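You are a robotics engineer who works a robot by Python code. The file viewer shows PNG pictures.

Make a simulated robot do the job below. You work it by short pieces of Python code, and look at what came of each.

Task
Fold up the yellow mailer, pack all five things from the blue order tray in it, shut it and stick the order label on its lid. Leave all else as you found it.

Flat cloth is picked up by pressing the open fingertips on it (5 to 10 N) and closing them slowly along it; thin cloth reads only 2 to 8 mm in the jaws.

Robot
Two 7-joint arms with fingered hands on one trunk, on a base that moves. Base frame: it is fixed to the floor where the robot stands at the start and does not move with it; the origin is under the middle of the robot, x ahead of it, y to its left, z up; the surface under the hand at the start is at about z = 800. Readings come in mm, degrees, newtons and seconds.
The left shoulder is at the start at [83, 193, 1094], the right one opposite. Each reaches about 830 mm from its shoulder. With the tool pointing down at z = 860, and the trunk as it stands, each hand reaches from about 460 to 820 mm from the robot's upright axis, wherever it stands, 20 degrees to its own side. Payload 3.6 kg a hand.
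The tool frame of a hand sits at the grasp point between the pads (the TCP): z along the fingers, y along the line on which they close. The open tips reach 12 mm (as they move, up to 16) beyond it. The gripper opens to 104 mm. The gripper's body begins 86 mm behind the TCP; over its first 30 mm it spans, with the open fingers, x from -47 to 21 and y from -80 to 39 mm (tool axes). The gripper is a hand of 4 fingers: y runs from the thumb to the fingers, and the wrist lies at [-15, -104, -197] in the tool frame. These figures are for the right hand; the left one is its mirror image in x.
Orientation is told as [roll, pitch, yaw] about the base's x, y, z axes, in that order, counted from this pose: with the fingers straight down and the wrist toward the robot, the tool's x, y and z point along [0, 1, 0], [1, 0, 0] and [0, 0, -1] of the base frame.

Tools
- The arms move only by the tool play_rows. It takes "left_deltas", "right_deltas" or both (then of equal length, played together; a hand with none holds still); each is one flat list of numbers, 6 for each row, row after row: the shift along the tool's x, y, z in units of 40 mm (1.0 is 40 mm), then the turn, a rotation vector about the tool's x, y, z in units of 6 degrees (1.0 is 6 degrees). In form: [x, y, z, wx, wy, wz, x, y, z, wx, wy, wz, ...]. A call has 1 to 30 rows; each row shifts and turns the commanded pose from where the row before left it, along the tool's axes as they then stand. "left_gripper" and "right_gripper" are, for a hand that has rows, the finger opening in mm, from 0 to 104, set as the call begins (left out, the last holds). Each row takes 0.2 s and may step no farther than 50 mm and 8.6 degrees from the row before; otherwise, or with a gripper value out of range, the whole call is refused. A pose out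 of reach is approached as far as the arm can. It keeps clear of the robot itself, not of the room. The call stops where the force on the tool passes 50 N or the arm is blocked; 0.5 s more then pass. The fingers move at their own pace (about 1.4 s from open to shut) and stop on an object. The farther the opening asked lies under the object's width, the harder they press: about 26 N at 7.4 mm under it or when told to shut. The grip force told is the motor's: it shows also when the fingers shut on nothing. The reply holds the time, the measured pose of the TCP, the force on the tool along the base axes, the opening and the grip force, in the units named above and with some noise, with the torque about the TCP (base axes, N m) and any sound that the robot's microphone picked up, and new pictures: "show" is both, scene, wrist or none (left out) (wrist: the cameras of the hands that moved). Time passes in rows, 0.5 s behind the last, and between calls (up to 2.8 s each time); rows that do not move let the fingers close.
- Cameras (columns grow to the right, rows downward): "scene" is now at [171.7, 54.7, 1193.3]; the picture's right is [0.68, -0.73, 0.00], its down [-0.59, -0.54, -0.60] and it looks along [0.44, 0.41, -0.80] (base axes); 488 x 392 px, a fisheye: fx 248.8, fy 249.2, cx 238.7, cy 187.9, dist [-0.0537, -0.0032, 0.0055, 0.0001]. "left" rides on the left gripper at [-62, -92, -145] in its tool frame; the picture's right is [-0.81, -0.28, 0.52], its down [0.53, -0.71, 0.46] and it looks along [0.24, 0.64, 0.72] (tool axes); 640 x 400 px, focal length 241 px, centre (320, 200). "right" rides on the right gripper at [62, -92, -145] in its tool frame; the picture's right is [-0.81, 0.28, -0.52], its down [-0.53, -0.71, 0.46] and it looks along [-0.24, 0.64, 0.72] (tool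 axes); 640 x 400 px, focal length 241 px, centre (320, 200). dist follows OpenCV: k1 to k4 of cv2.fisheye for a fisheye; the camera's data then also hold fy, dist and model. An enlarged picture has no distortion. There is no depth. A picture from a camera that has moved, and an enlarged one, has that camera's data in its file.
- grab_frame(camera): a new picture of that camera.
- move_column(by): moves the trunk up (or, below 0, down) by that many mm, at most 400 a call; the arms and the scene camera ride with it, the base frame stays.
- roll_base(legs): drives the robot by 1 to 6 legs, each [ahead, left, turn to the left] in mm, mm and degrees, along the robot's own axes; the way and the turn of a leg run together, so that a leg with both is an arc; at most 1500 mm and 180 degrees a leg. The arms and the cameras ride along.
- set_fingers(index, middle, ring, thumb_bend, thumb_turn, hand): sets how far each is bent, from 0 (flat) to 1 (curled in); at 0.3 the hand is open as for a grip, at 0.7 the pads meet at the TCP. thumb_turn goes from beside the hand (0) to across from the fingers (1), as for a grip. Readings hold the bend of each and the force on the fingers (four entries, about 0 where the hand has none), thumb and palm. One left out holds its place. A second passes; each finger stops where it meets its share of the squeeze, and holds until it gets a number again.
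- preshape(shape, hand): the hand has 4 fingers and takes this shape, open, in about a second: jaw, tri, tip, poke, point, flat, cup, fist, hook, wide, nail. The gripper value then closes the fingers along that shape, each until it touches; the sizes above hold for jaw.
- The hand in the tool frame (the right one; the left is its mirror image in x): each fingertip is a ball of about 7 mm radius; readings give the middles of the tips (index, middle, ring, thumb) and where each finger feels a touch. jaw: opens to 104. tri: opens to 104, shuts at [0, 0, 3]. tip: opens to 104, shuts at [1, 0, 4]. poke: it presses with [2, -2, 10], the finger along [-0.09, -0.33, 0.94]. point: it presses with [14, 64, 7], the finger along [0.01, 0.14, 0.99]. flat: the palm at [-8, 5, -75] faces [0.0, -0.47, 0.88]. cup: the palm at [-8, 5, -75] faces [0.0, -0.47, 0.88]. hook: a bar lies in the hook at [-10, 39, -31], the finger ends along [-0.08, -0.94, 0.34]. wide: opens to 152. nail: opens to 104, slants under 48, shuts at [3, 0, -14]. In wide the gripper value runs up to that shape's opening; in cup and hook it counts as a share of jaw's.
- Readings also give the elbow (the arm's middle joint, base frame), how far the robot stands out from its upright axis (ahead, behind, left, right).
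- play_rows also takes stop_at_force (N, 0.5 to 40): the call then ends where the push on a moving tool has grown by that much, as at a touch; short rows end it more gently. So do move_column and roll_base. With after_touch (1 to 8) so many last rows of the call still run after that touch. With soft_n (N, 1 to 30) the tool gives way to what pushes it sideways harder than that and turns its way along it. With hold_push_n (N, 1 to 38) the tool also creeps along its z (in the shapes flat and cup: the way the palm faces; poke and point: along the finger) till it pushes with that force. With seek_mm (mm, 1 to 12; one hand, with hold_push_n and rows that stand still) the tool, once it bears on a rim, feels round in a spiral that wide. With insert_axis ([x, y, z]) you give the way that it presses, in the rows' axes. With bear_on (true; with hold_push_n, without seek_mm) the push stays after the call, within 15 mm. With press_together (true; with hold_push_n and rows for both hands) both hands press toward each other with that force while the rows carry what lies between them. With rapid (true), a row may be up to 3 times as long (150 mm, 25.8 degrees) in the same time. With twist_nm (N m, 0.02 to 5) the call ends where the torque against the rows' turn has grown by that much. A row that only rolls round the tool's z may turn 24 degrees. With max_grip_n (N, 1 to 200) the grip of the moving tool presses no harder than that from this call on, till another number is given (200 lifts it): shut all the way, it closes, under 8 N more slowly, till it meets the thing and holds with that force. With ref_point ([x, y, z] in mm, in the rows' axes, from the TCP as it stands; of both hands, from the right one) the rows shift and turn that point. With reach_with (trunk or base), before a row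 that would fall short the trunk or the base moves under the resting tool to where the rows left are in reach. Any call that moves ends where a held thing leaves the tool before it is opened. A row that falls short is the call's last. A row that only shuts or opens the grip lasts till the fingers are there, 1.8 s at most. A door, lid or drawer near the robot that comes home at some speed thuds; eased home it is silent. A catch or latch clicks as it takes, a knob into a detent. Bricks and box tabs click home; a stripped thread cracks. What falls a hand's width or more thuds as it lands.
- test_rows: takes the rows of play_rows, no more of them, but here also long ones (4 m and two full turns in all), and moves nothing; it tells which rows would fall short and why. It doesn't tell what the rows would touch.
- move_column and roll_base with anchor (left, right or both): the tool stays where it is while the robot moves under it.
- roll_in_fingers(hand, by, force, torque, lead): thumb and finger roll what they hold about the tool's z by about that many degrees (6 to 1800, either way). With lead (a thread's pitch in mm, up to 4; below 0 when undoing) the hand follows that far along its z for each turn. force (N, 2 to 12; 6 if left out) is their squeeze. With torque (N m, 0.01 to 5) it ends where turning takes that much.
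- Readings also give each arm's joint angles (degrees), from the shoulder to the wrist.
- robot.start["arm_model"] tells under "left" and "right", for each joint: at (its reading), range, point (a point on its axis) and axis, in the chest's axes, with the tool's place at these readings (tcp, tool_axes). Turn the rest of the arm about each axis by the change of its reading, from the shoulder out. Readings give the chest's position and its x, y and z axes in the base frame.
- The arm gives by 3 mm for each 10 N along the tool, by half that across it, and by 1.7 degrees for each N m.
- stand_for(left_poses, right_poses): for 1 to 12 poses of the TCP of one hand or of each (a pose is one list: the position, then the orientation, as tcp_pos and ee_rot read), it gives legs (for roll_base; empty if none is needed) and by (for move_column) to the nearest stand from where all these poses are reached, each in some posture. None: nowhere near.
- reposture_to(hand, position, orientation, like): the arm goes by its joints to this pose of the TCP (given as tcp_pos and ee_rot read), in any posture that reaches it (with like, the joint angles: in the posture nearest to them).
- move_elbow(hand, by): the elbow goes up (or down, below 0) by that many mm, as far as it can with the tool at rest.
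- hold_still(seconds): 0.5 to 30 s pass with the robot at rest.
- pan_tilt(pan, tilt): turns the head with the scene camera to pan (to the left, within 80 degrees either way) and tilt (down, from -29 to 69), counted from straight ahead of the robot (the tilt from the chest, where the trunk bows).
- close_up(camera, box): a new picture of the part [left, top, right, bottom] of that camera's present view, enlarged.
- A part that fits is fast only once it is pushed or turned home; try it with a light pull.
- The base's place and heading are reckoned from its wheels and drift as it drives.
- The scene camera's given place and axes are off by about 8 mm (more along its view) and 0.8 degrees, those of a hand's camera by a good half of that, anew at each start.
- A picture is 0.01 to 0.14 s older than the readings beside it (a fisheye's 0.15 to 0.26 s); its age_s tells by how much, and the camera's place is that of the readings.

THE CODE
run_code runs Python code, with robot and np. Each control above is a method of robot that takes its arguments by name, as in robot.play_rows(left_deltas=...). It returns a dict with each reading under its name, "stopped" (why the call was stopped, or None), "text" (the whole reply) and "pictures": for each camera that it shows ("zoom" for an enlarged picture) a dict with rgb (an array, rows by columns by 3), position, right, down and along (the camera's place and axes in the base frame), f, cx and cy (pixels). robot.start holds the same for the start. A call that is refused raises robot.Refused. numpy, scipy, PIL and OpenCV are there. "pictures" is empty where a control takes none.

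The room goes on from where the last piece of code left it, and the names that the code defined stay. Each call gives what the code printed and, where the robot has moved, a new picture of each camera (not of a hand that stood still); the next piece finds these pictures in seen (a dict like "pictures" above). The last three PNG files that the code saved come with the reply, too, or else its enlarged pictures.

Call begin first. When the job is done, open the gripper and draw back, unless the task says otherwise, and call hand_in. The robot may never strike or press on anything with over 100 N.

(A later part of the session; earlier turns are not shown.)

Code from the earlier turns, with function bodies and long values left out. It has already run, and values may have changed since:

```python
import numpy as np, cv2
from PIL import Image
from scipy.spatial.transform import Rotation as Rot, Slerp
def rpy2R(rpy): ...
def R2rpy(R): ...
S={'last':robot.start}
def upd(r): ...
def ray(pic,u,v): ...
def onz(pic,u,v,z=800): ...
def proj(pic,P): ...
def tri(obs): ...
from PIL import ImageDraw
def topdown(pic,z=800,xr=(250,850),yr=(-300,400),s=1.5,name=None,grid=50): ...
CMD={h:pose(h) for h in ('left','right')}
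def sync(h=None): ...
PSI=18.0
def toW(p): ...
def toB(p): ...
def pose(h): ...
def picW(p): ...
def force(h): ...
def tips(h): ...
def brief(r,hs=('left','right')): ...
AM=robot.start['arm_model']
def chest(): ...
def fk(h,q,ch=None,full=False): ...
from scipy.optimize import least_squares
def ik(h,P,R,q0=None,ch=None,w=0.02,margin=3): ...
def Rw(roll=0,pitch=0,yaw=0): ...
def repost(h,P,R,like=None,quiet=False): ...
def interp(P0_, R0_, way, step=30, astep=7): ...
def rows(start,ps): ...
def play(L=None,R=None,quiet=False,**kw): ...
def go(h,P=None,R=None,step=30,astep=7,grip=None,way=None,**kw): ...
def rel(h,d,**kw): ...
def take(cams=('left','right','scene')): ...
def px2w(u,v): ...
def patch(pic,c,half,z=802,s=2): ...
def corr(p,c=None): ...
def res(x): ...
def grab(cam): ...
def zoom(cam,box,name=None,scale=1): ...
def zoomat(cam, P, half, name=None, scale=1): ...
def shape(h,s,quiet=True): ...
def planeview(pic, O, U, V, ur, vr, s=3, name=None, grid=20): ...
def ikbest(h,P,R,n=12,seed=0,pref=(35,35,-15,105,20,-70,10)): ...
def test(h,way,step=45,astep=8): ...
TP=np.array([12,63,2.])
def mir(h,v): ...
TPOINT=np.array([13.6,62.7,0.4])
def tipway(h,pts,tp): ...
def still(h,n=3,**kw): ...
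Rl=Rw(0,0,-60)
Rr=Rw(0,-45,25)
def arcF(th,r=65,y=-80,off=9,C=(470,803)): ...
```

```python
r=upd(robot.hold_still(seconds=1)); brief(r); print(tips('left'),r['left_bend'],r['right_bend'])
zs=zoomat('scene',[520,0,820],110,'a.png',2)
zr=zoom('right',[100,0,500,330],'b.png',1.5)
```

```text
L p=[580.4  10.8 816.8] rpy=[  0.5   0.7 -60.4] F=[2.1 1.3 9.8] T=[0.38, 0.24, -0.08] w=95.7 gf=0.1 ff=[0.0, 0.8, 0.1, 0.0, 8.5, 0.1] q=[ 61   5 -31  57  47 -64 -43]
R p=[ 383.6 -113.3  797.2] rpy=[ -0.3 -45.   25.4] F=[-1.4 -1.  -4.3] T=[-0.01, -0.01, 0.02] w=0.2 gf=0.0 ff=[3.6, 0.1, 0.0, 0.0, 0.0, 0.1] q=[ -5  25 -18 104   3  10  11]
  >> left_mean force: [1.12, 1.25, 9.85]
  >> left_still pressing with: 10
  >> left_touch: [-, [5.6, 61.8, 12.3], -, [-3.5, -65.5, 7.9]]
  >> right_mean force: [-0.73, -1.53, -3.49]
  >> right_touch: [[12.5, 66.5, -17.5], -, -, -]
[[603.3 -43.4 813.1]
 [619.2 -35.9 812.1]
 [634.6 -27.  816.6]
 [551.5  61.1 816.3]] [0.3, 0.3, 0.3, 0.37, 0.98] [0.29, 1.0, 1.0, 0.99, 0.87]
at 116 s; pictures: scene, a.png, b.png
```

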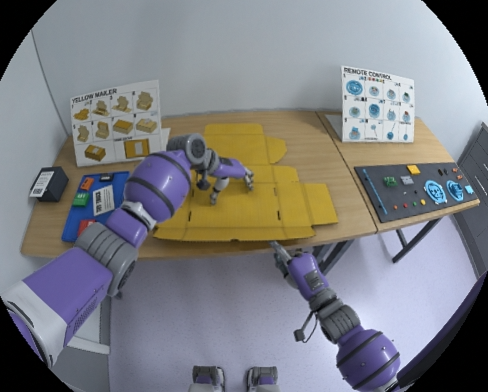

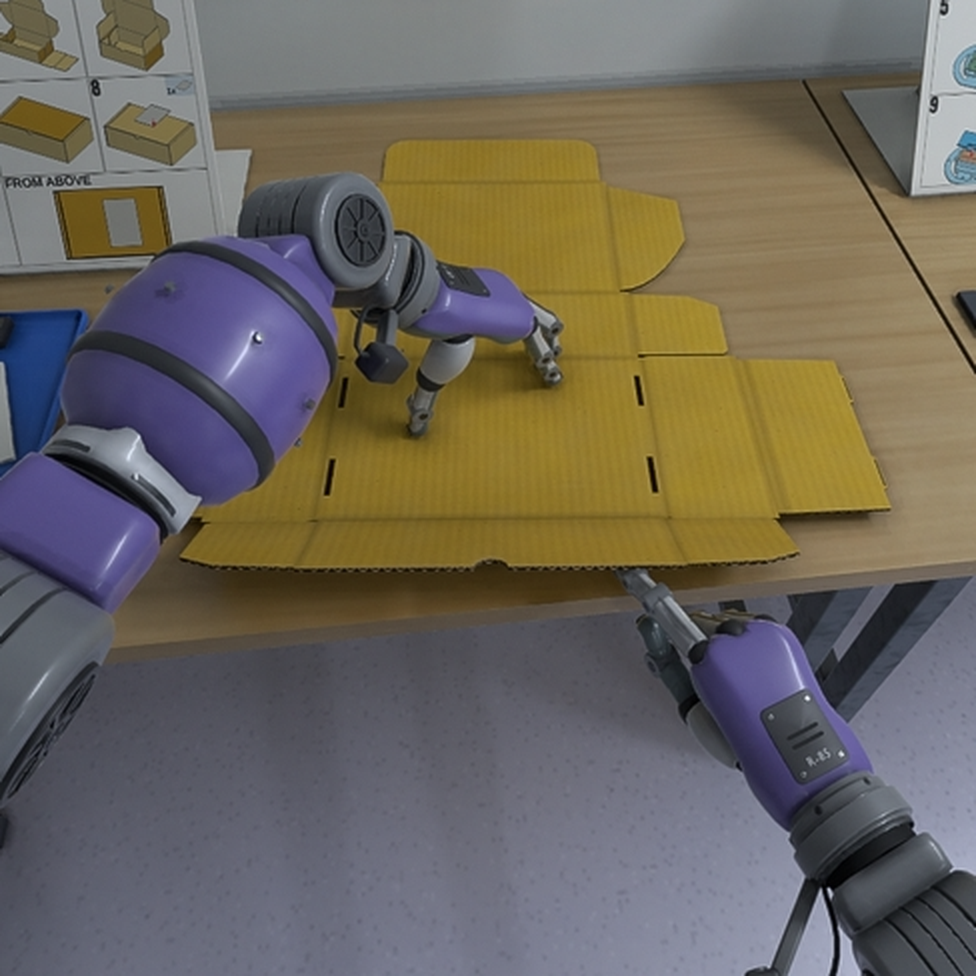

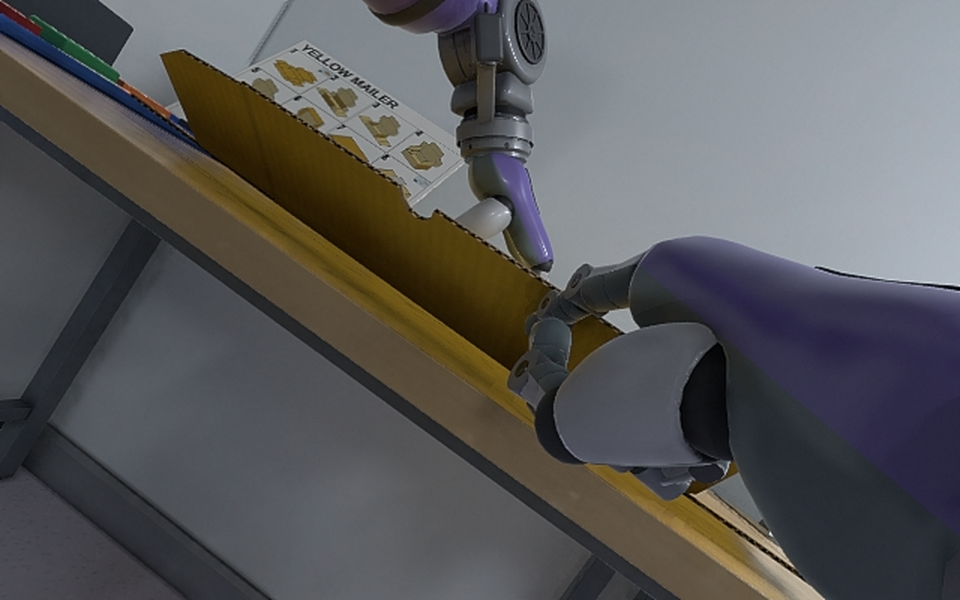

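```python
sync('left'); r=still('left',5,hold_push_n=16,bear_on=True); print(tips('left'))
def logF(tag,r,h='right'):
    o='left' if h=='right' else 'right'
    print(tag,tips(h)[0],r[h+'_finger forces'],r.get(h+'_touch'),force(h),r[o+'_finger forces'],r['stopped'] or '')
for th,pit in ((60,-45),(75,-42),(90,-38),(105,-33),(115,-28),(125,-25)):
    r=go('right',way=tipway('right',[(arcF(th,r=62,y=-75),Rw(0,pit,25))],TPOINT),step=8,quiet=True); logF(th,r)
zs=zoomat('scene',[520,0,820],110,'a.png',2)
for th,pit in ((115,-28),(105,-33),(95,-36),(85,-38),(75,-42)):
    r=go('right',way=tipway('right',[(arcF(th,r=62,y=-75),Rw(0,pit,25))],TPOINT),step=8,quiet=True); logF(th,r)
```

```text
L p=[580.7  10.4 814.5] rpy=[  0.5  -0.4 -60.4] F=[-0.2  3.  16.2] T=[-0.07, -0.07, -0.02] w=94.7 gf=0.1 ff=[0.1, 9.3, 0.0, 0.0, 7.0, 0.0] q=[ 61   5 -31  57  48 -63 -44]
  >> left_mean force: [0.01, 1.85, 13.93]
  >> left_still pressing with: 16
  >> left_touch: [-, [6.6, 61.5, 10.8], -, [-4.2, -65.0, 8.4]]
  >> right_mean force: [-1.13, -0.66, -3.69]
  >> right_touch: [[9.6, 68.9, -2.9], -, -, -]
  >> left joints allow a turn about the tool's z of: [20.0, -120.0]
[[603.6 -43.8 811.9]
 [619.5 -36.4 810.9]
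 [634.8 -27.4 815.5]
 [551.4  61.1 813.2]]
60 [429.1 -77.2 851.3] [4.6, 0.0, 0.0, 0.0, 0.0, 0.0] [[10.6, 69.2, 1.7], None, None, None] [-3.4 -1.5 -2.6] [0.1, 9.4, 0.0, 0.0, 6.0, 0.0] 
75 [442.8 -75.9 859.4] [4.6, 0.0, 0.0, 0.0, 0.0, 0.1] [[11.9, 67.9, 5.7], None, None, None] [-3.7 -1.8 -3.2] [0.1, 8.6, 0.0, 0.1, 6.8, 0.0] 
90 [459.1 -75.3 869.1] [4.5, 0.0, 0.0, 0.0, 0.0, 0.1] [[10.8, 73.8, 3.0], None, None, None] [-2.9  0.5 -1.9] [0.0, 11.6, 0.1, 0.0, 4.0, 0.1] 
105 [474.9 -74.2 867.9] [3.7, 0.0, 0.0, 0.1, 0.0, 0.0] [[11.1, 70.0, 3.4], None, None, None] [-2.9  2.1 -0.3] [0.0, 10.8, 0.0, 0.0, 3.9, 0.0] 
115 [486.2 -72.9 866.8] [4.8, 0.0, 0.1, 0.0, 0.0, 0.1] [[9.8, 69.3, 4.9], None, None, None] [-3.6  1.9  1.5] [0.0, 11.2, 0.0, 0.1, 4.3, 0.0] 
125 [495.4 -73.6 864.5] [4.9, 0.1, 0.0, 0.0, 0.2, 0.0] [[10.5, 68.7, 4.4], None, None, None] [-3.7  2.2  1. ] [0.0, 10.7, 0.0, 0.0, 4.7, 0.0] 
115 [487.1 -77.  867.1] [2.3, 0.1, 0.0, 0.0, 0.1, 0.0] [[9.2, 69.5, 4.8], None, None, None] [-2.1  0.7  2.5] [0.1, 10.9, 0.1, 0.0, 3.8, 0.0] 
105 [474.7 -76.9 865.2] [1.3, 0.1, 0.1, 0.1, 0.0, 0.1] [[11.1, 67.1, 6.1], None, None, None] [-1.2 -0.   0.1] [0.0, 11.4, 0.0, 0.1, 3.5, 0.0] 
95 [465.  -75.7 866.4] [1.0, 0.1, 0.0, 0.1, 0.1, 0.0] [[10.5, 70.0, 4.7], None, None, None] [-0.4  0.5  0.5] [0.1, 12.2, 0.0, 0.0, 2.9, 0.0] 
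85 [456.2 -75.  866.2] [0.0, 0.0, 0.1, 0.0, 0.0, 0.0] None [ 0.5 -0.3 -0.4] [0.1, 11.4, 0.0, 0.0, 3.5, 0.0] 
75 [442.8 -76.  861.4] [0.0, 0.0, 0.0, 0.1, 0.0, 0.1] None [-0.8 -0.2  0.4] [0.0, 11.5, 0.0, 0.0, 4.1, 0.1]
at 135 s; pictures: scene, right, left, a.png
```

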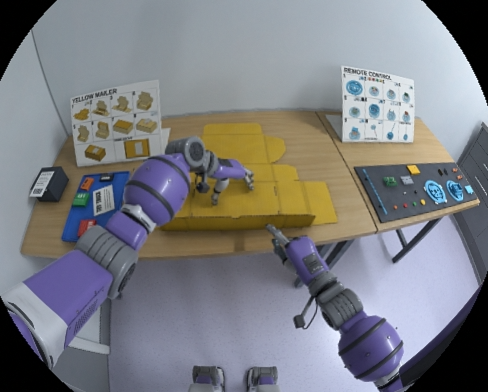

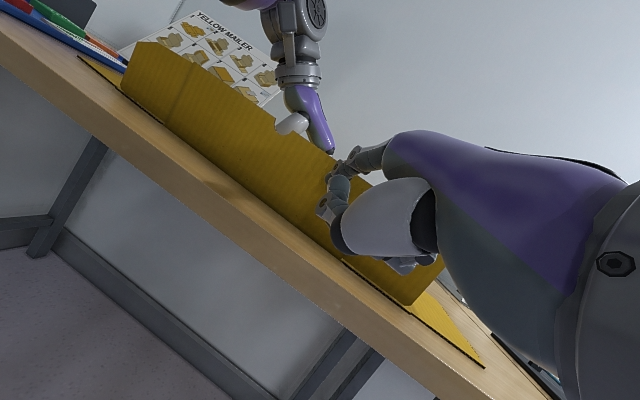

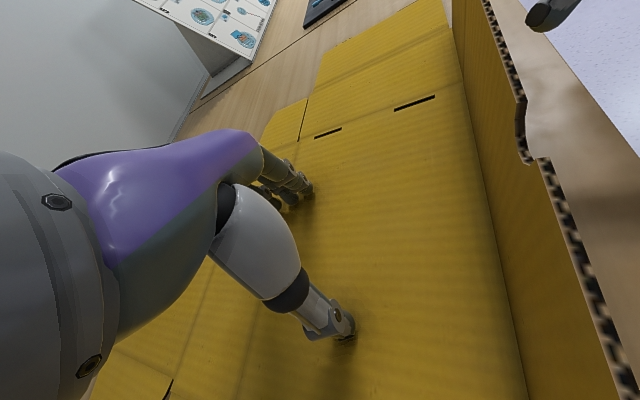

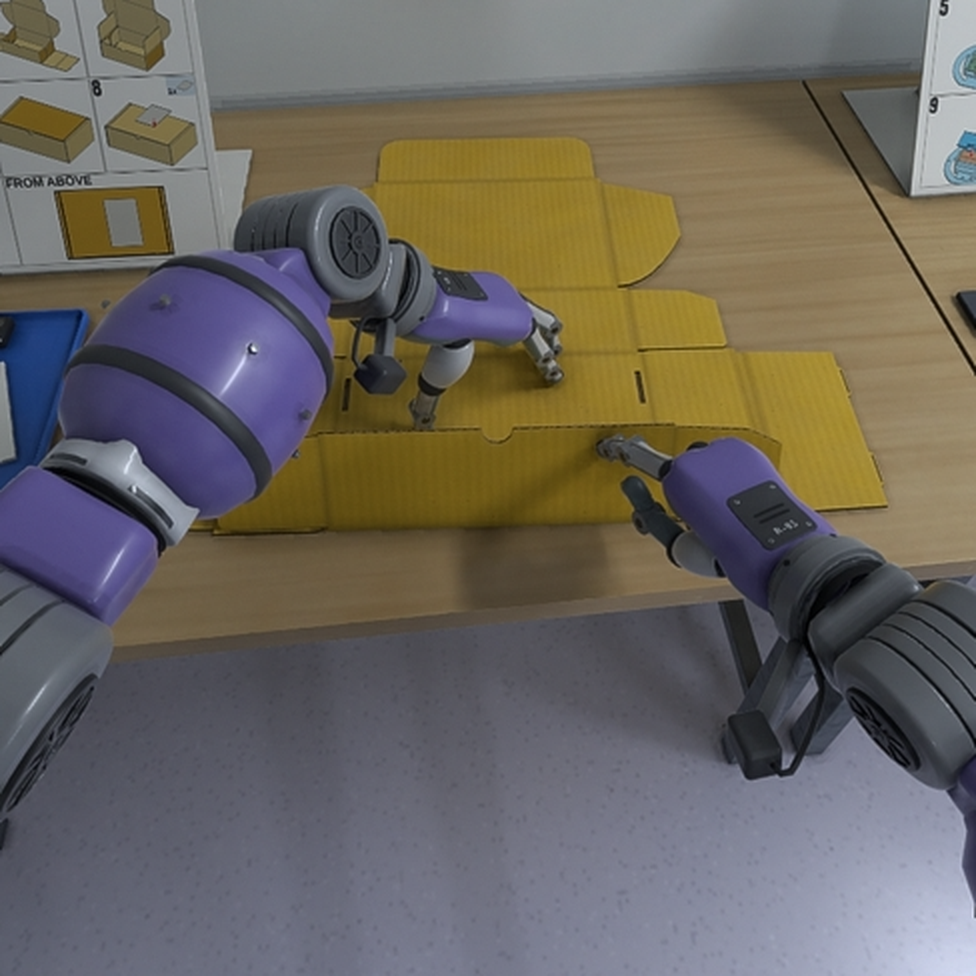

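```python
def my(poly): return [(x,-y) for x,y in poly]
def mx(poly): return [(-x,y) for x,y in poly]
ear=[(84.5,123),(84.5,196),(88,199.5),(142.5,199.5),(155,174),(158,123)]
dust=[(163,114),(164,125),(172,142),(195,163),(229,183),(288,183),(312,114)]
side=[(-81.5,125),(-83.5,132),(-83.5,204),(83.5,204),(83.5,132),(81.5,125)]
spine=[(-79,204),(-79,210),(79,210),(79,204)]
inner=[(-79,210),(-76,287),(-59,287),(-57,290),(-30,290),(-28,287),(28,287),(30,290),(57,290),(59,287),(76,287),(79,210)]
# name:(parent, hinge point, axis, polygon); positive angle folds upward/inward
PAN={'base':(None,None,None,[(-81.5,-125),(-81.5,125),(81.5,125),(81.5,-125)]),
'F':('base',(-81.5,0),(0,1,0),[(-81.5,123),(-160,123),(-160,10),(-153,7),(-150,0),(-153,-7),(-160,-10),(-160,-123),(-81.5,-123)]),
'B':('base',(81.5,0),(0,-1,0),[(81.5,123),(161,123),(161,-123),(81.5,-123)]),
'eFL':('F',(0,123),(1,0,0),mx(ear)),'eFR':('F',(0,-123),(-1,0,0),my(mx(ear))),
'eBL':('B',(0,123),(1,0,0),ear),'eBR':('B',(0,-123),(-1,0,0),my(ear)),
'lid':('B',(161,0),(0,-1,0),[(161,114),(318.5,114),(318.5,-114),(161,-114)]),
'dL':('lid',(0,114),(1,0,0),dust),'dR':('lid',(0,-114),(-1,0,0),my(dust)),
'T':('lid',(318.5,0),(0,-1,0),[(318.5,110),(372,110),(384,105),(389,93),(389,-93),(384,-105),(372,-110),(318.5,-110)]),
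'sL':('base',(0,125),(1,0,0),side),'sR':('base',(0,-125),(-1,0,0),my(side)),
'pL':('sL',(0,204),(1,0,0),spine),'pR':('sR',(0,-204),(-1,0,0),my(spine)),
'iL':('pL',(0,210),(1,0,0),inner),'iR':('pR',(0,-210),(-1,0,0),my(inner))}
BX={k:0. for k in PAN if k!='base'}; BX.update(cx=550.7,cy=7.,yaw=0.6,z=802.3,roll=0.,pitch=0.)
def ptf(name,b=None):
    b=b or BX
    if name=='base': return Rot.from_euler('xyz',[b['roll'],b['pitch'],b['yaw']],degrees=True).as_matrix(),np.array([b['cx'],b['cy'],b['z']])
    par,hp,ax,_=PAN[name]; R,t=ptf(par,b); hp=np.array([*hp,0.]); Ri=Rot.from_rotvec(np.array(ax)*np.radians(b[name])).as_matrix()
    return R@Ri,t+R@(hp-Ri@hp)
def bp(name,x,y,n=0,b=None,**ov):
    b=dict(b or BX); b.update(ov); R,t=ptf(name,b); return t+R@np.array([x,y,n],float)
def poly3(name,b=None):
    R,t=ptf(name,b); return np.c_[np.array(PAN[name][3],float),np.zeros(len(PAN[name][3]))]@R.T+t
SLOTS=[[(sx*26.5,sy*117.3),(sx*60.5,sy*117.3),(sx*60.5,sy*121.7),(sx*26.5,sy*121.7)] for sx in (1,-1) for sy in (1,-1)]
def overlay(pic,name=None,scale=1.5,b=None,pts=None,only=None):
    im=Image.fromarray(pic['rgb']); im=im.resize((int(im.width*scale),int(im.height*scale)),Image.LANCZOS); d=ImageDraw.Draw(im)
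    def pl(P,c):
        P=np.vstack([P,P[:1]])
        for a,e in zip(P[:-1],P[1:]):
            n=max(2,int(np.linalg.norm(e-a)/4)); Q=a+(e-a)*np.linspace(0,1,n)[:,None]
            Q=Q[((Q-pic['position'])@pic['along'])>20]
            if len(Q):
                for u,v in (proj(pic,Q)+.5)*scale-.5: d.rectangle([u-.5,v-.5,u+.5,v+.5],fill=c)
    for k in (only or PAN): pl(poly3(k,b),(0,60,255) if k[0] in 'edTi' else (255,0,0))
    for s_ in SLOTS: pl(np.array([bp('base',x,y,0,b) for x,y in s_]),(0,255,0))
    if pts is not None:
        for u,v in proj(pic,np.array(pts))*scale: d.ellipse([u-3,v-3,u+3,v+3],outline=(0,255,255))
    if name: im.save(name)
    return im
def fit(obs,free,scale=1):
    # obs: (pic,u,v,panel,x,y) ; u,v in the saved (scaled) picture
    x0=np.array([BX[k] for k in free],float)
    def f(x):
        b=dict(BX); b.update(zip(free,x)); o=[]
        for ob in obs:
            pic,u,v,pn,px,py=ob[:6]; sc=ob[6] if len(ob)>6 else scale
            P=bp(pn,px,py,0,b); o+=list((proj(pic,P)[0]-((np.array([u,v])+.5)/sc-.5))*np.linalg.norm(P-pic['position'])/pic['f'])
        return np.r_[o,(x-x0)*0.003]
    s=least_squares(f,x0,loss='soft_l1'); BX.update(zip(free,[float(a) for a in s.x]))
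    print({k:round(BX[k],1) for k in free},'res mm',np.round(s.fun[:2*len(obs)],1))
BX['F']=88; BX['yaw']=2.5
r=go('right',way=tipway('right',[([400,-120,880],Rw(0,-40,25))],TPOINT),quiet=True)
zs=zoomat('scene',[570,-50,820],90); overlay(zs,'a.png',2.5)
```

```text
at 139 s; pictures: scene, right, a.png
```

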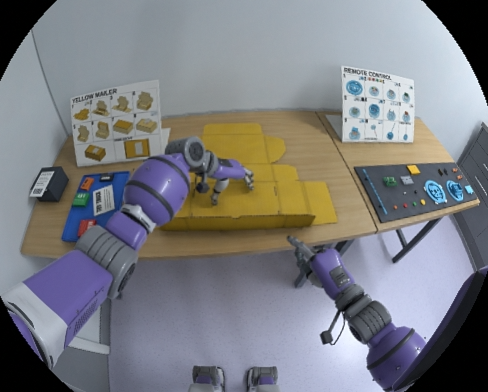

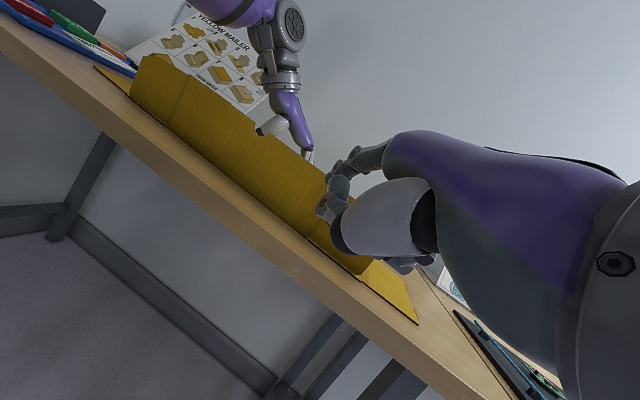

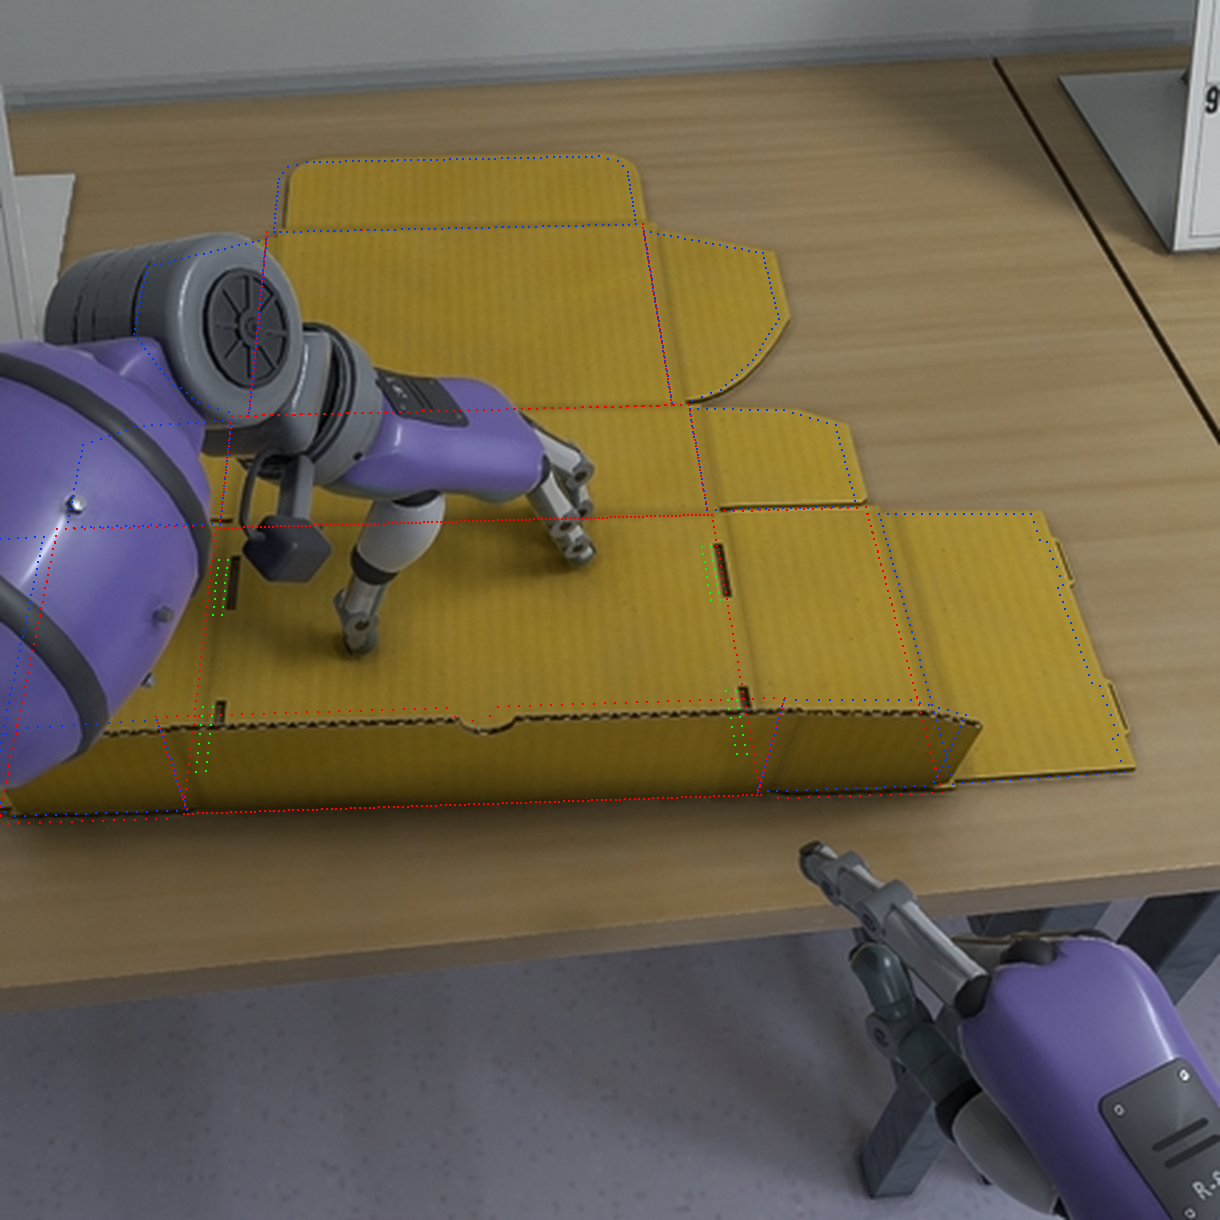

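```python
fit([(zs,724,570,'base',43.5,-119.5),(zs,233,582,'base',43.5,119.5),(zs,1136,769,'iR',-76,-287),(zs,1044,513,'iR',76,-287),(zs,489,731,'F',-150,0),(zs,776,251,'dR',288,-183)],['cx','cy','yaw','F'],2.5)
sync('left'); go('left',way=[(CMD['left'][0]+[0,0,110],None),([470,130,960],Rw(0,0,-20))])
go('right',way=[([400,-230,950],Rw(0,-10,10))])
shape('right','jaw'); go('right',[470,-330,980],Rw(0,0,-25))
pr=grab('right'); ps=grab('scene')
topdown(ps,z=801,xr=(300,1100),yr=(-750,800),s=1.1,name='a.png')
topdown(pr,z=801,xr=(300,1100),yr=(-750,100),s=1.1,name='b.png')
```

```text
{'cx': 553.4, 'cy': 0.8, 'yaw': 2.2, 'F': 82.0} res mm [-0.1 -0.1  0.7 -0.2  0.5  0.3 -0.2 -0.4 -0.5  0.  -0.3  0.4]
L p=[469.6 128.4 955.5] rpy=[  0.6   1.6 -20. ] F=[-1.4 -0.5  0. ] T=[0.04, -0.0, 0.01] w=100.1 gf=0.1 ff=[0.0, 0.1, 0.1, 0.0, 0.0, 0.0] q=[ 44  26 -23 121  29 -94  16]
  >> left joints allow a turn about the tool's z of: [210.0, -90.0]
R p=[ 400.3 -231.   952. ] rpy=[  0.2 -10.    9.9] F=[ 0.2 -0.6 -0.2] T=[0.01, 0.04, -0.05] w=95.9 gf=0.1 ff=[0.1, 0.0, 0.1, 0.0, 0.0, 0.0] q=[ 10  50  -3 139  30 -69  30]
  >> right joints allow a turn about the tool's z of: [110.0, -240.0]
R p=[ 471.7 -330.9  982.3] rpy=[  0.1  -0.1 -25.1] F=[-0.2  0.3  0.6] T=[0.05, 0.0, -0.03] w=96.5 gf=0.0 ff=[0.0, 0.1, 0.0, 0.0, 0.0, 0.0] q=[ 37  45  -7 120  26 -97  45]
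  >> right joints allow a turn about the tool's z of: [30.0, -220.0]
at 149 s; pictures: scene, right, left, a.png, b.png
```

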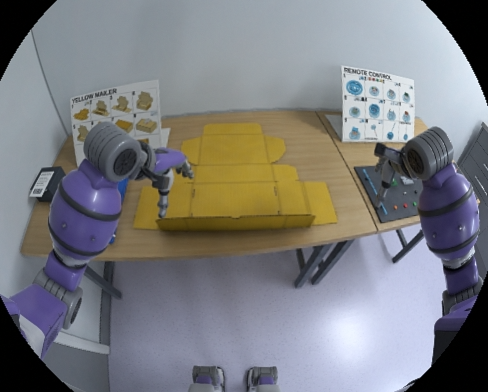

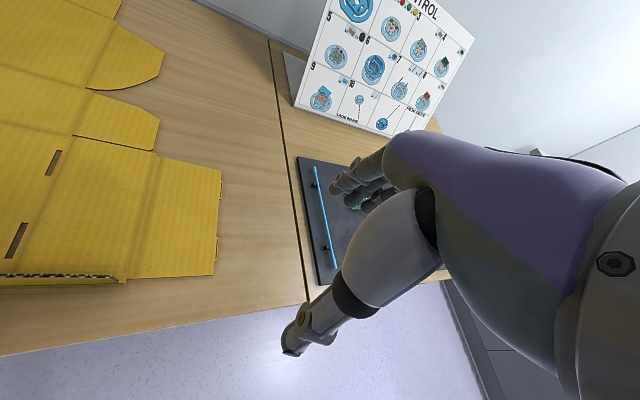

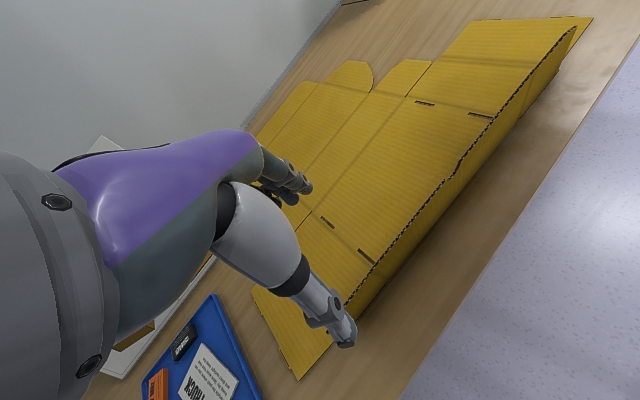

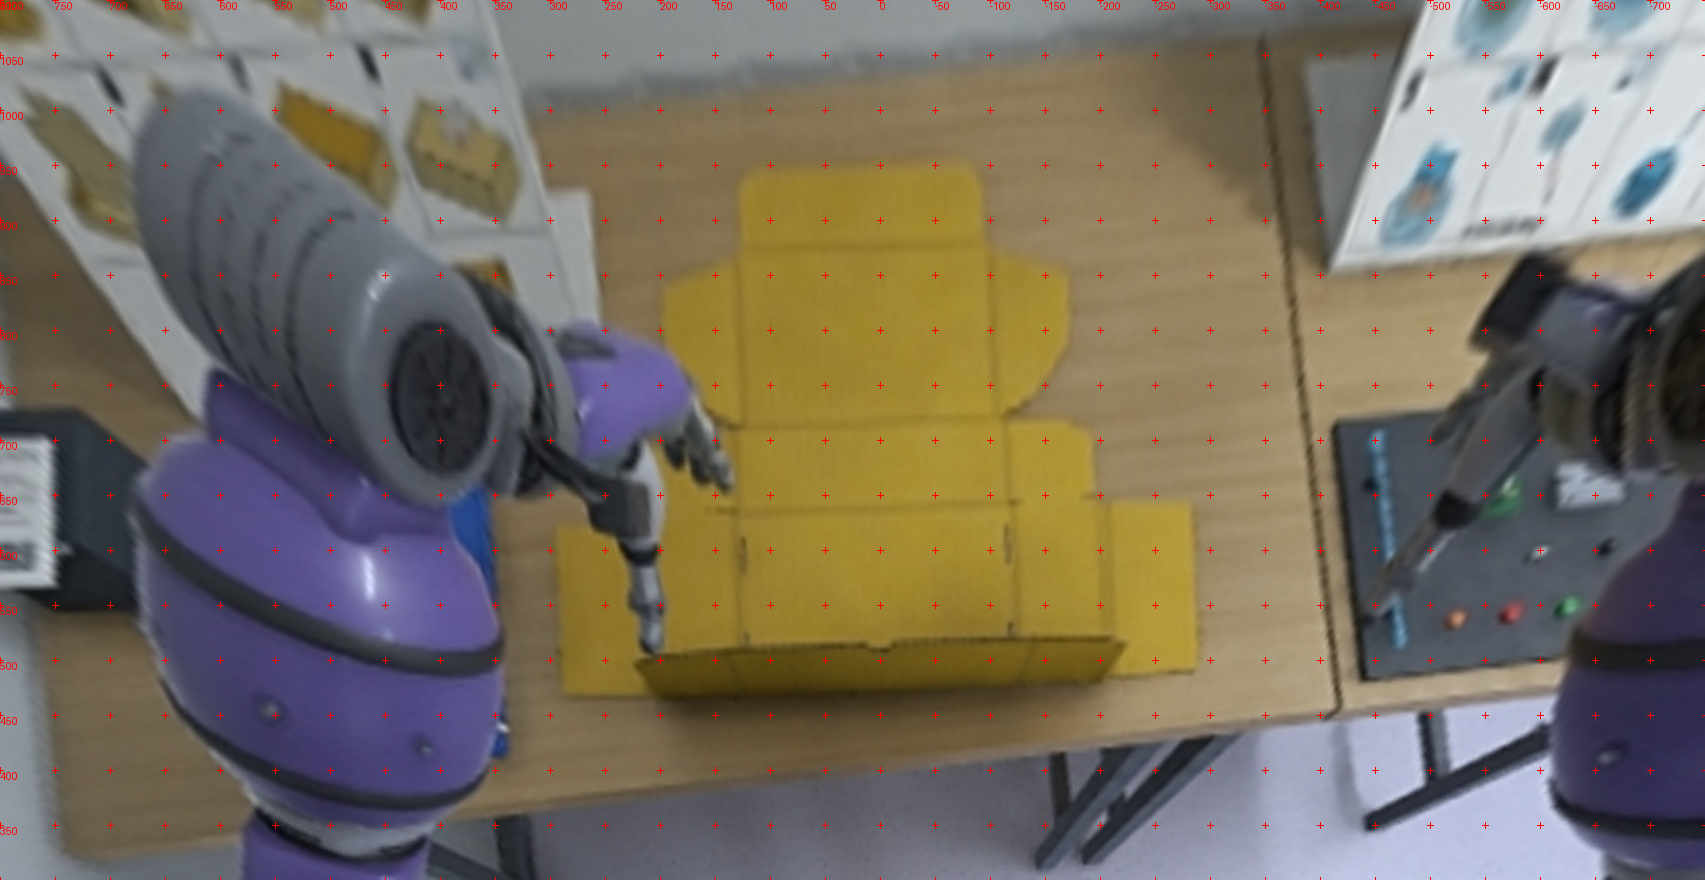

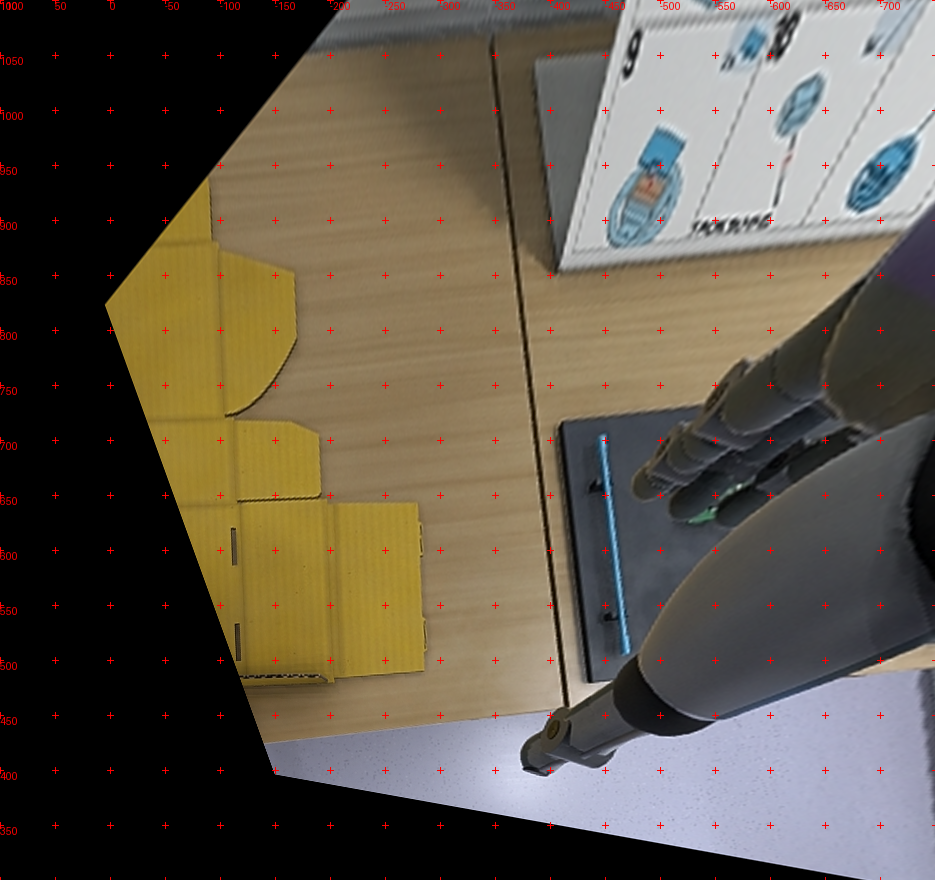

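```python
def Rz(a): return Rot.from_euler('z',a,degrees=True).as_matrix()
def Ry(a): return Rot.from_euler('y',a,degrees=True).as_matrix()
def Rx(a): return Rot.from_euler('x',a,degrees=True).as_matrix()
def chest_at(x,y,hd,z):
    cx=np.interp(z,[1104.8,1255.3,1320],[67,29,5]); bow=np.interp(z,[1104.8,1255.3,1320],[33,19.9,12])
    return np.array([x,y,0])+Rz(hd)@[cx,0,z],Rz(hd)@Ry(bow)
def chain(h,poses,ch=None,q0=(35,35,-15,95,20,-60,10),verbose=False):
    q=np.array(q0,float); worst=0; mm=99; rg=np.array(AM[h]['range'])
    for P,R in poses:
        q,e,er=ik(h,np.array(P,float),R,q0=q,ch=ch,margin=6,w=0.03); worst=max(worst,e+3*er)
        m=np.minimum(q-rg[:,0],rg[:,1]-q); mm=min(mm,m.min())
        if verbose: 
            pts=fk(h,q,ch,full=True)[2]; print('  ',np.round(P),q.round(),round(e,1),round(er,1),'elbow',pts[3].round(),'wrist',pts[5].round())
    return round(worst,1),round(mm)
B1=dict(BX,cx=497.,cy=-15.,yaw=6.4)
def backpose(th,b,psi=80,px=212,py=-145):
    pit=np.interp(th,[0,10,30,60,125],[-18,-25,-38,-45,-42]); R=Rz(b['yaw'])@Rw(0,pit,psi)
    return bp('dR',px,py,-9,b,B=th)-R@TPOINT,R
RH=Rz(6.4)@Ry(-35)@Rw(0,0,-90)
LP=[(bp('F',-140,10,0,B1),Rw(0,-10,6.4)),(bp('F',-140,10,0,B1)+[0,0,80],Rw(0,-10,6.4)),(bp('base',-10,-16,12,B1),RH)]
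RP=[backpose(t,B1) for t in (0,20,45,70,95,125)]
for x,y,hd,z in [(0,0,0,1255),(80,0,0,1180),(80,-40,15,1180),(60,-80,20,1180),(100,-60,15,1220),(120,-80,20,1220),(60,-60,15,1120)]:
    ch=chest_at(x,y,hd,z); print((x,y,hd,z),chain('left',LP,ch),chain('right',RP,ch))
ch=chest_at(80,-40,15,1180); chain('left',LP,ch,verbose=True); chain('right',RP,ch,verbose=True)
```

```text
(0, 0, 0, 1255) (np.float64(0.1), 17) (np.float64(159.1), 9)
(80, 0, 0, 1180) (np.float64(21.5), 6) (np.float64(53.9), 6)
(80, -40, 15, 1180) (np.float64(13.7), 6) (np.float64(43.9), 6)
(60, -80, 20, 1180) (np.float64(10.3), 6) (np.float64(47.6), 6)
(100, -60, 15, 1220) (np.float64(24.7), 6) (np.float64(41.7), 6)
(120, -80, 20, 1220) (np.float64(39.4), 6) (np.float64(0.2), 12)
(60, -60, 15, 1120) (np.float64(24.2), 6) (np.float64(0.3), 6)
   [407. -15. 860.] [ 19.  -3. -57. 135. -39. -93.  29.] 0.0 0.0 elbow [ 82. 119. 861.] wrist [ 269.  -15. 1036.]
   [407. -15. 940.] [  26.  -17.  -58.  138.  -46. -109.   15.] 6.5 2.4 elbow [135.  55. 880.] wrist [ 277.  -28. 1118.]
   [489. -32. 814.] [ 48.  18. -56. 119.  26. -64. -44.] 0.0 0.0 elbow [195. 266. 893.] wrist [377.  60. 984.]
   [ 734. -196.  774.] [  84.   27.    1.   12.   68.  -86. -110.] 4.3 1.8 elbow [ 471. -284. 1046.] wrist [ 728. -354.  934.]
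   [ 729. -190.  806.] [  82.   29.    8.   11.   75.  -92. -112.] 6.2 2.7 elbow [ 466. -297. 1044.] wrist [ 718. -379.  926.]
   [ 703. -187.  847.] [  83.   31.   12.    8.   80. -101. -113.] 2.0 0.9 elbow [ 465. -307. 1050.] wrist [ 709. -398.  923.]
   [ 658. -190.  878.] [  82.   34.  -17.    8.  113. -109. -112.] 19.8 8.0 elbow [ 463. -311. 1047.] wrist [ 703. -412.  921.]
   [ 602. -197.  890.] [ 37.  42.   8.  78. 119. -87. -83.] 0.0 0.0 elbow [ 315. -395.  950.] wrist [ 604. -409.  962.]
   [ 538. -205.  873.] [ 20.  40.  18.  92. 119. -85. -82.] 0.0 0.0 elbow [ 250. -410.  938.] wrist [ 540. -415.  949.]
at 149 s; pictures: none, as the robot has not moved
```

```python
def backpose(th,b,px=212,py=-145):
    pit=np.interp(th,[0,10,30,60,125],[-18,-25,-38,-45,-42]); psi=np.interp(th,[0,45,90,125],[62,66,78,75]); R=Rz(b['yaw'])@Rw(0,pit,psi)
    return bp('dR',px,py,-9,b,B=th)-R@TPOINT,R
RP=[backpose(t,B1) for t in (0,20,45,70,95,125)]
for ro in (-25,-40):
  Rp=Rz(6.4)@Rw(ro,0,0); print(ro,Rp[:,2])
  LP=[(bp('F',-135,20,0,B1),Rp),(bp('F',-135,20,0,B1)+[0,0,80],Rp),(bp('base',-10,-16,12,B1),RH)]
  for x,y,hd,z in [(60,0,0,1180),(60,-40,15,1180),(40,-60,15,1160),(80,-40,15,1220),(70,-20,6,1200),(90,-30,6,1220)]:
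    ch=chest_at(x,y,hd,z); print((x,y,hd,z),chain('left',LP,ch),chain('right',RP,ch))
```

```text
-25 [ 0.  -0.4 -0.9]
(60, 0, 0, 1180) (np.float64(65.2), 6) (np.float64(41.1), 6)
(60, -40, 15, 1180) (np.float64(30.5), 6) (np.float64(0.1), 15)
(40, -60, 15, 1160) (np.float64(24.9), 6) (np.float64(0.1), 16)
(80, -40, 15, 1220) (np.float64(28.4), 6) (np.float64(0.2), 15)
(70, -20, 6, 1200) (np.float64(53.5), 6) (np.float64(56.4), 6)
(90, -30, 6, 1220) (np.float64(65.0), 6) (np.float64(0.3), 11)
-40 [ 0.1 -0.6 -0.8]
(60, 0, 0, 1180) (np.float64(80.8), 6) (np.float64(41.1), 6)
(60, -40, 15, 1180) (np.float64(36.4), 6) (np.float64(0.1), 15)
(40, -60, 15, 1160) (np.float64(29.9), 6) (np.float64(0.1), 16)
(80, -40, 15, 1220) (np.float64(26.9), 6) (np.float64(0.2), 15)
(70, -20, 6, 1200) (np.float64(60.3), 6) (np.float64(56.4), 6)
(90, -30, 6, 1220) (np.float64(63.4), 6) (np.float64(0.3), 11)
at 149 s; pictures: none, as the robot has not moved
```

```python
for pit in (-15,-28):
  Rp=Rz(6.4)@Rw(0,pit,0)
  LP=[(bp('F',-140,20,0,B1),Rp),(bp('F',-140,20,0,B1)+[0,0,70],Rp),(bp('base',-10,-16,12,B1),RH)]
  for x,y,hd,z in [(60,-40,15,1180),(40,-60,15,1160),(80,-40,15,1220),(70,-60,20,1220),(90,-50,20,1255),(100,-40,15,1255)]:
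    ch=chest_at(x,y,hd,z); print(pit,(x,y,hd,z),chain('left',LP,ch),chain('right',RP,ch))
ch=chest_at(70,-60,20,1220); chain('left',LP,ch,verbose=True); chain('right',RP,ch,verbose=True)
```

```text
-15 (60, -40, 15, 1180) (np.float64(11.4), 6) (np.float64(0.1), 15)
-15 (40, -60, 15, 1160) (np.float64(17.3), 6) (np.float64(0.1), 16)
-15 (80, -40, 15, 1220) (np.float64(4.9), 6) (np.float64(0.2), 15)
-15 (70, -60, 20, 1220) (np.float64(0.1), 6) (np.float64(0.1), 17)
-15 (90, -50, 20, 1255) (np.float64(0.1), 9) (np.float64(0.2), 16)
-15 (100, -40, 15, 1255) (np.float64(0.1), 7) (np.float64(0.2), 14)
-28 (60, -40, 15, 1180) (np.float64(15.5), 6) (np.float64(0.1), 15)
-28 (40, -60, 15, 1160) (np.float64(27.7), 6) (np.float64(0.1), 16)
-28 (80, -40, 15, 1220) (np.float64(1.2), 6) (np.float64(0.2), 15)
-28 (70, -60, 20, 1220) (np.float64(0.1), 6) (np.float64(0.1), 17)
-28 (90, -50, 20, 1255) (np.float64(0.1), 11) (np.float64(0.2), 16)
-28 (100, -40, 15, 1255) (np.float64(0.1), 9) (np.float64(0.2), 14)
   [406.  -5. 860.] [  2.   4. -50. 128. -49. -54.  36.] 0.0 0.0 elbow [-34. 108. 914.] wrist [220. -11. 985.]
   [406.  -5. 930.] [  4.  -1. -53. 138. -46. -65.  24.] 0.0 0.0 elbow [-11.  86. 911.] wrist [ 220.  -11. 1055.]
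   [489. -32. 814.] [ 54.  20. -68. 108.  32. -51. -43.] 0.0 0.0 elbow [183. 274. 959.] wrist [377.  60. 984.]
   [ 714. -196.  774.] [ 52.  28.  12.  48.  73. -74. -86.] 0.1 0.0 elbow [ 389. -309.  987.] wrist [ 669. -351.  930.]
   [ 714. -191.  806.] [ 52.  27.  19.  44.  82. -80. -95.] 0.0 0.0 elbow [ 389. -311.  988.] wrist [ 663. -377.  920.]
   [ 691. -188.  847.] [ 47.  26.  25.  53.  90. -86. -93.] 0.0 0.0 elbow [ 367. -315.  972.] wrist [ 642. -392.  925.]
   [ 652. -191.  878.] [ 42.  27.  26.  63.  95. -93. -88.] 0.0 0.0 elbow [ 348. -326.  963.] wrist [ 626. -403.  945.]
   [ 600. -197.  890.] [ 34.  26.  29.  75.  98. -98. -83.] 0.0 0.0 elbow [ 313. -338.  949.] wrist [ 593. -409.  962.]
   [ 534. -206.  873.] [ 20.  21.  36.  91.  99. -97. -81.] 0.0 0.0 elbow [ 239. -339.  926.] wrist [ 517. -415.  949.]
at 149 s; pictures: none, as the robot has not moved
```

```python
def stand():
    x,y,hd=S['last']['robot x, y, heading']; return toW([x,y,0])[:2],hd-PSI
def drive(x,y,hd,**kw):
    p,h0=stand(); d=Rz(-h0)@np.r_[np.array([x,y])-p,0]; legs=[]
    if np.linalg.norm(d)>3: legs.append([float(d[0]),float(d[1]),0])
    if abs(hd-h0)>0.5: legs.append([0,0,float(hd-h0)])
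    r=upd(robot.roll_base(legs=legs,**kw)); sync(); brief(r); print(stand()); return r
def look(P):
    c=grab('scene')['position']; d=np.array(P,float)-c; p,h0=stand()
    pan=np.degrees(np.arctan2(d[1],d[0]))-h0; tilt=np.degrees(np.arctan2(-d[2],np.hypot(d[0],d[1])))
    upd(robot.pan_tilt(pan=float(np.clip(pan,-79,79)),tilt=float(np.clip(tilt,-28,68))))
shape('left','jaw'); shape('right','point')
go('right',[430,-330,980],Rw(0,-10,10),quiet=True)
drive(90,-50,20)
look([560,-30,820])
zs=zoomat('scene',[590,0,820],115); overlay(zs,'a.png',2.5)
```

```text
L p=[487.7 233.1 954.7] rpy=[ 0.6  1.7 -0.1] F=[-0.3  0.2 -0.2] T=[0.04, 0.01, 0.0] w=100.1 gf=0.0 ff=[0.0, 0.0, 0.0, 0.1, 0.0, 0.1] q=[ 44  26 -23 120  29 -94  16]
R p=[ 607.3 -210.3  981.7] rpy=[  0.  -10.3  30.2] F=[ 0.5 -0.4  0.2] T=[0.02, 0.02, -0.01] w=0.2 gf=0.2 ff=[0.0, 0.1, 0.0, 0.0, 0.0, 0.0] q=[  6  54  17 127  51 -64  12]
(array([ 86.3, -45.4]), 20.5)
at 160 s; pictures: scene, right, left, a.png
```

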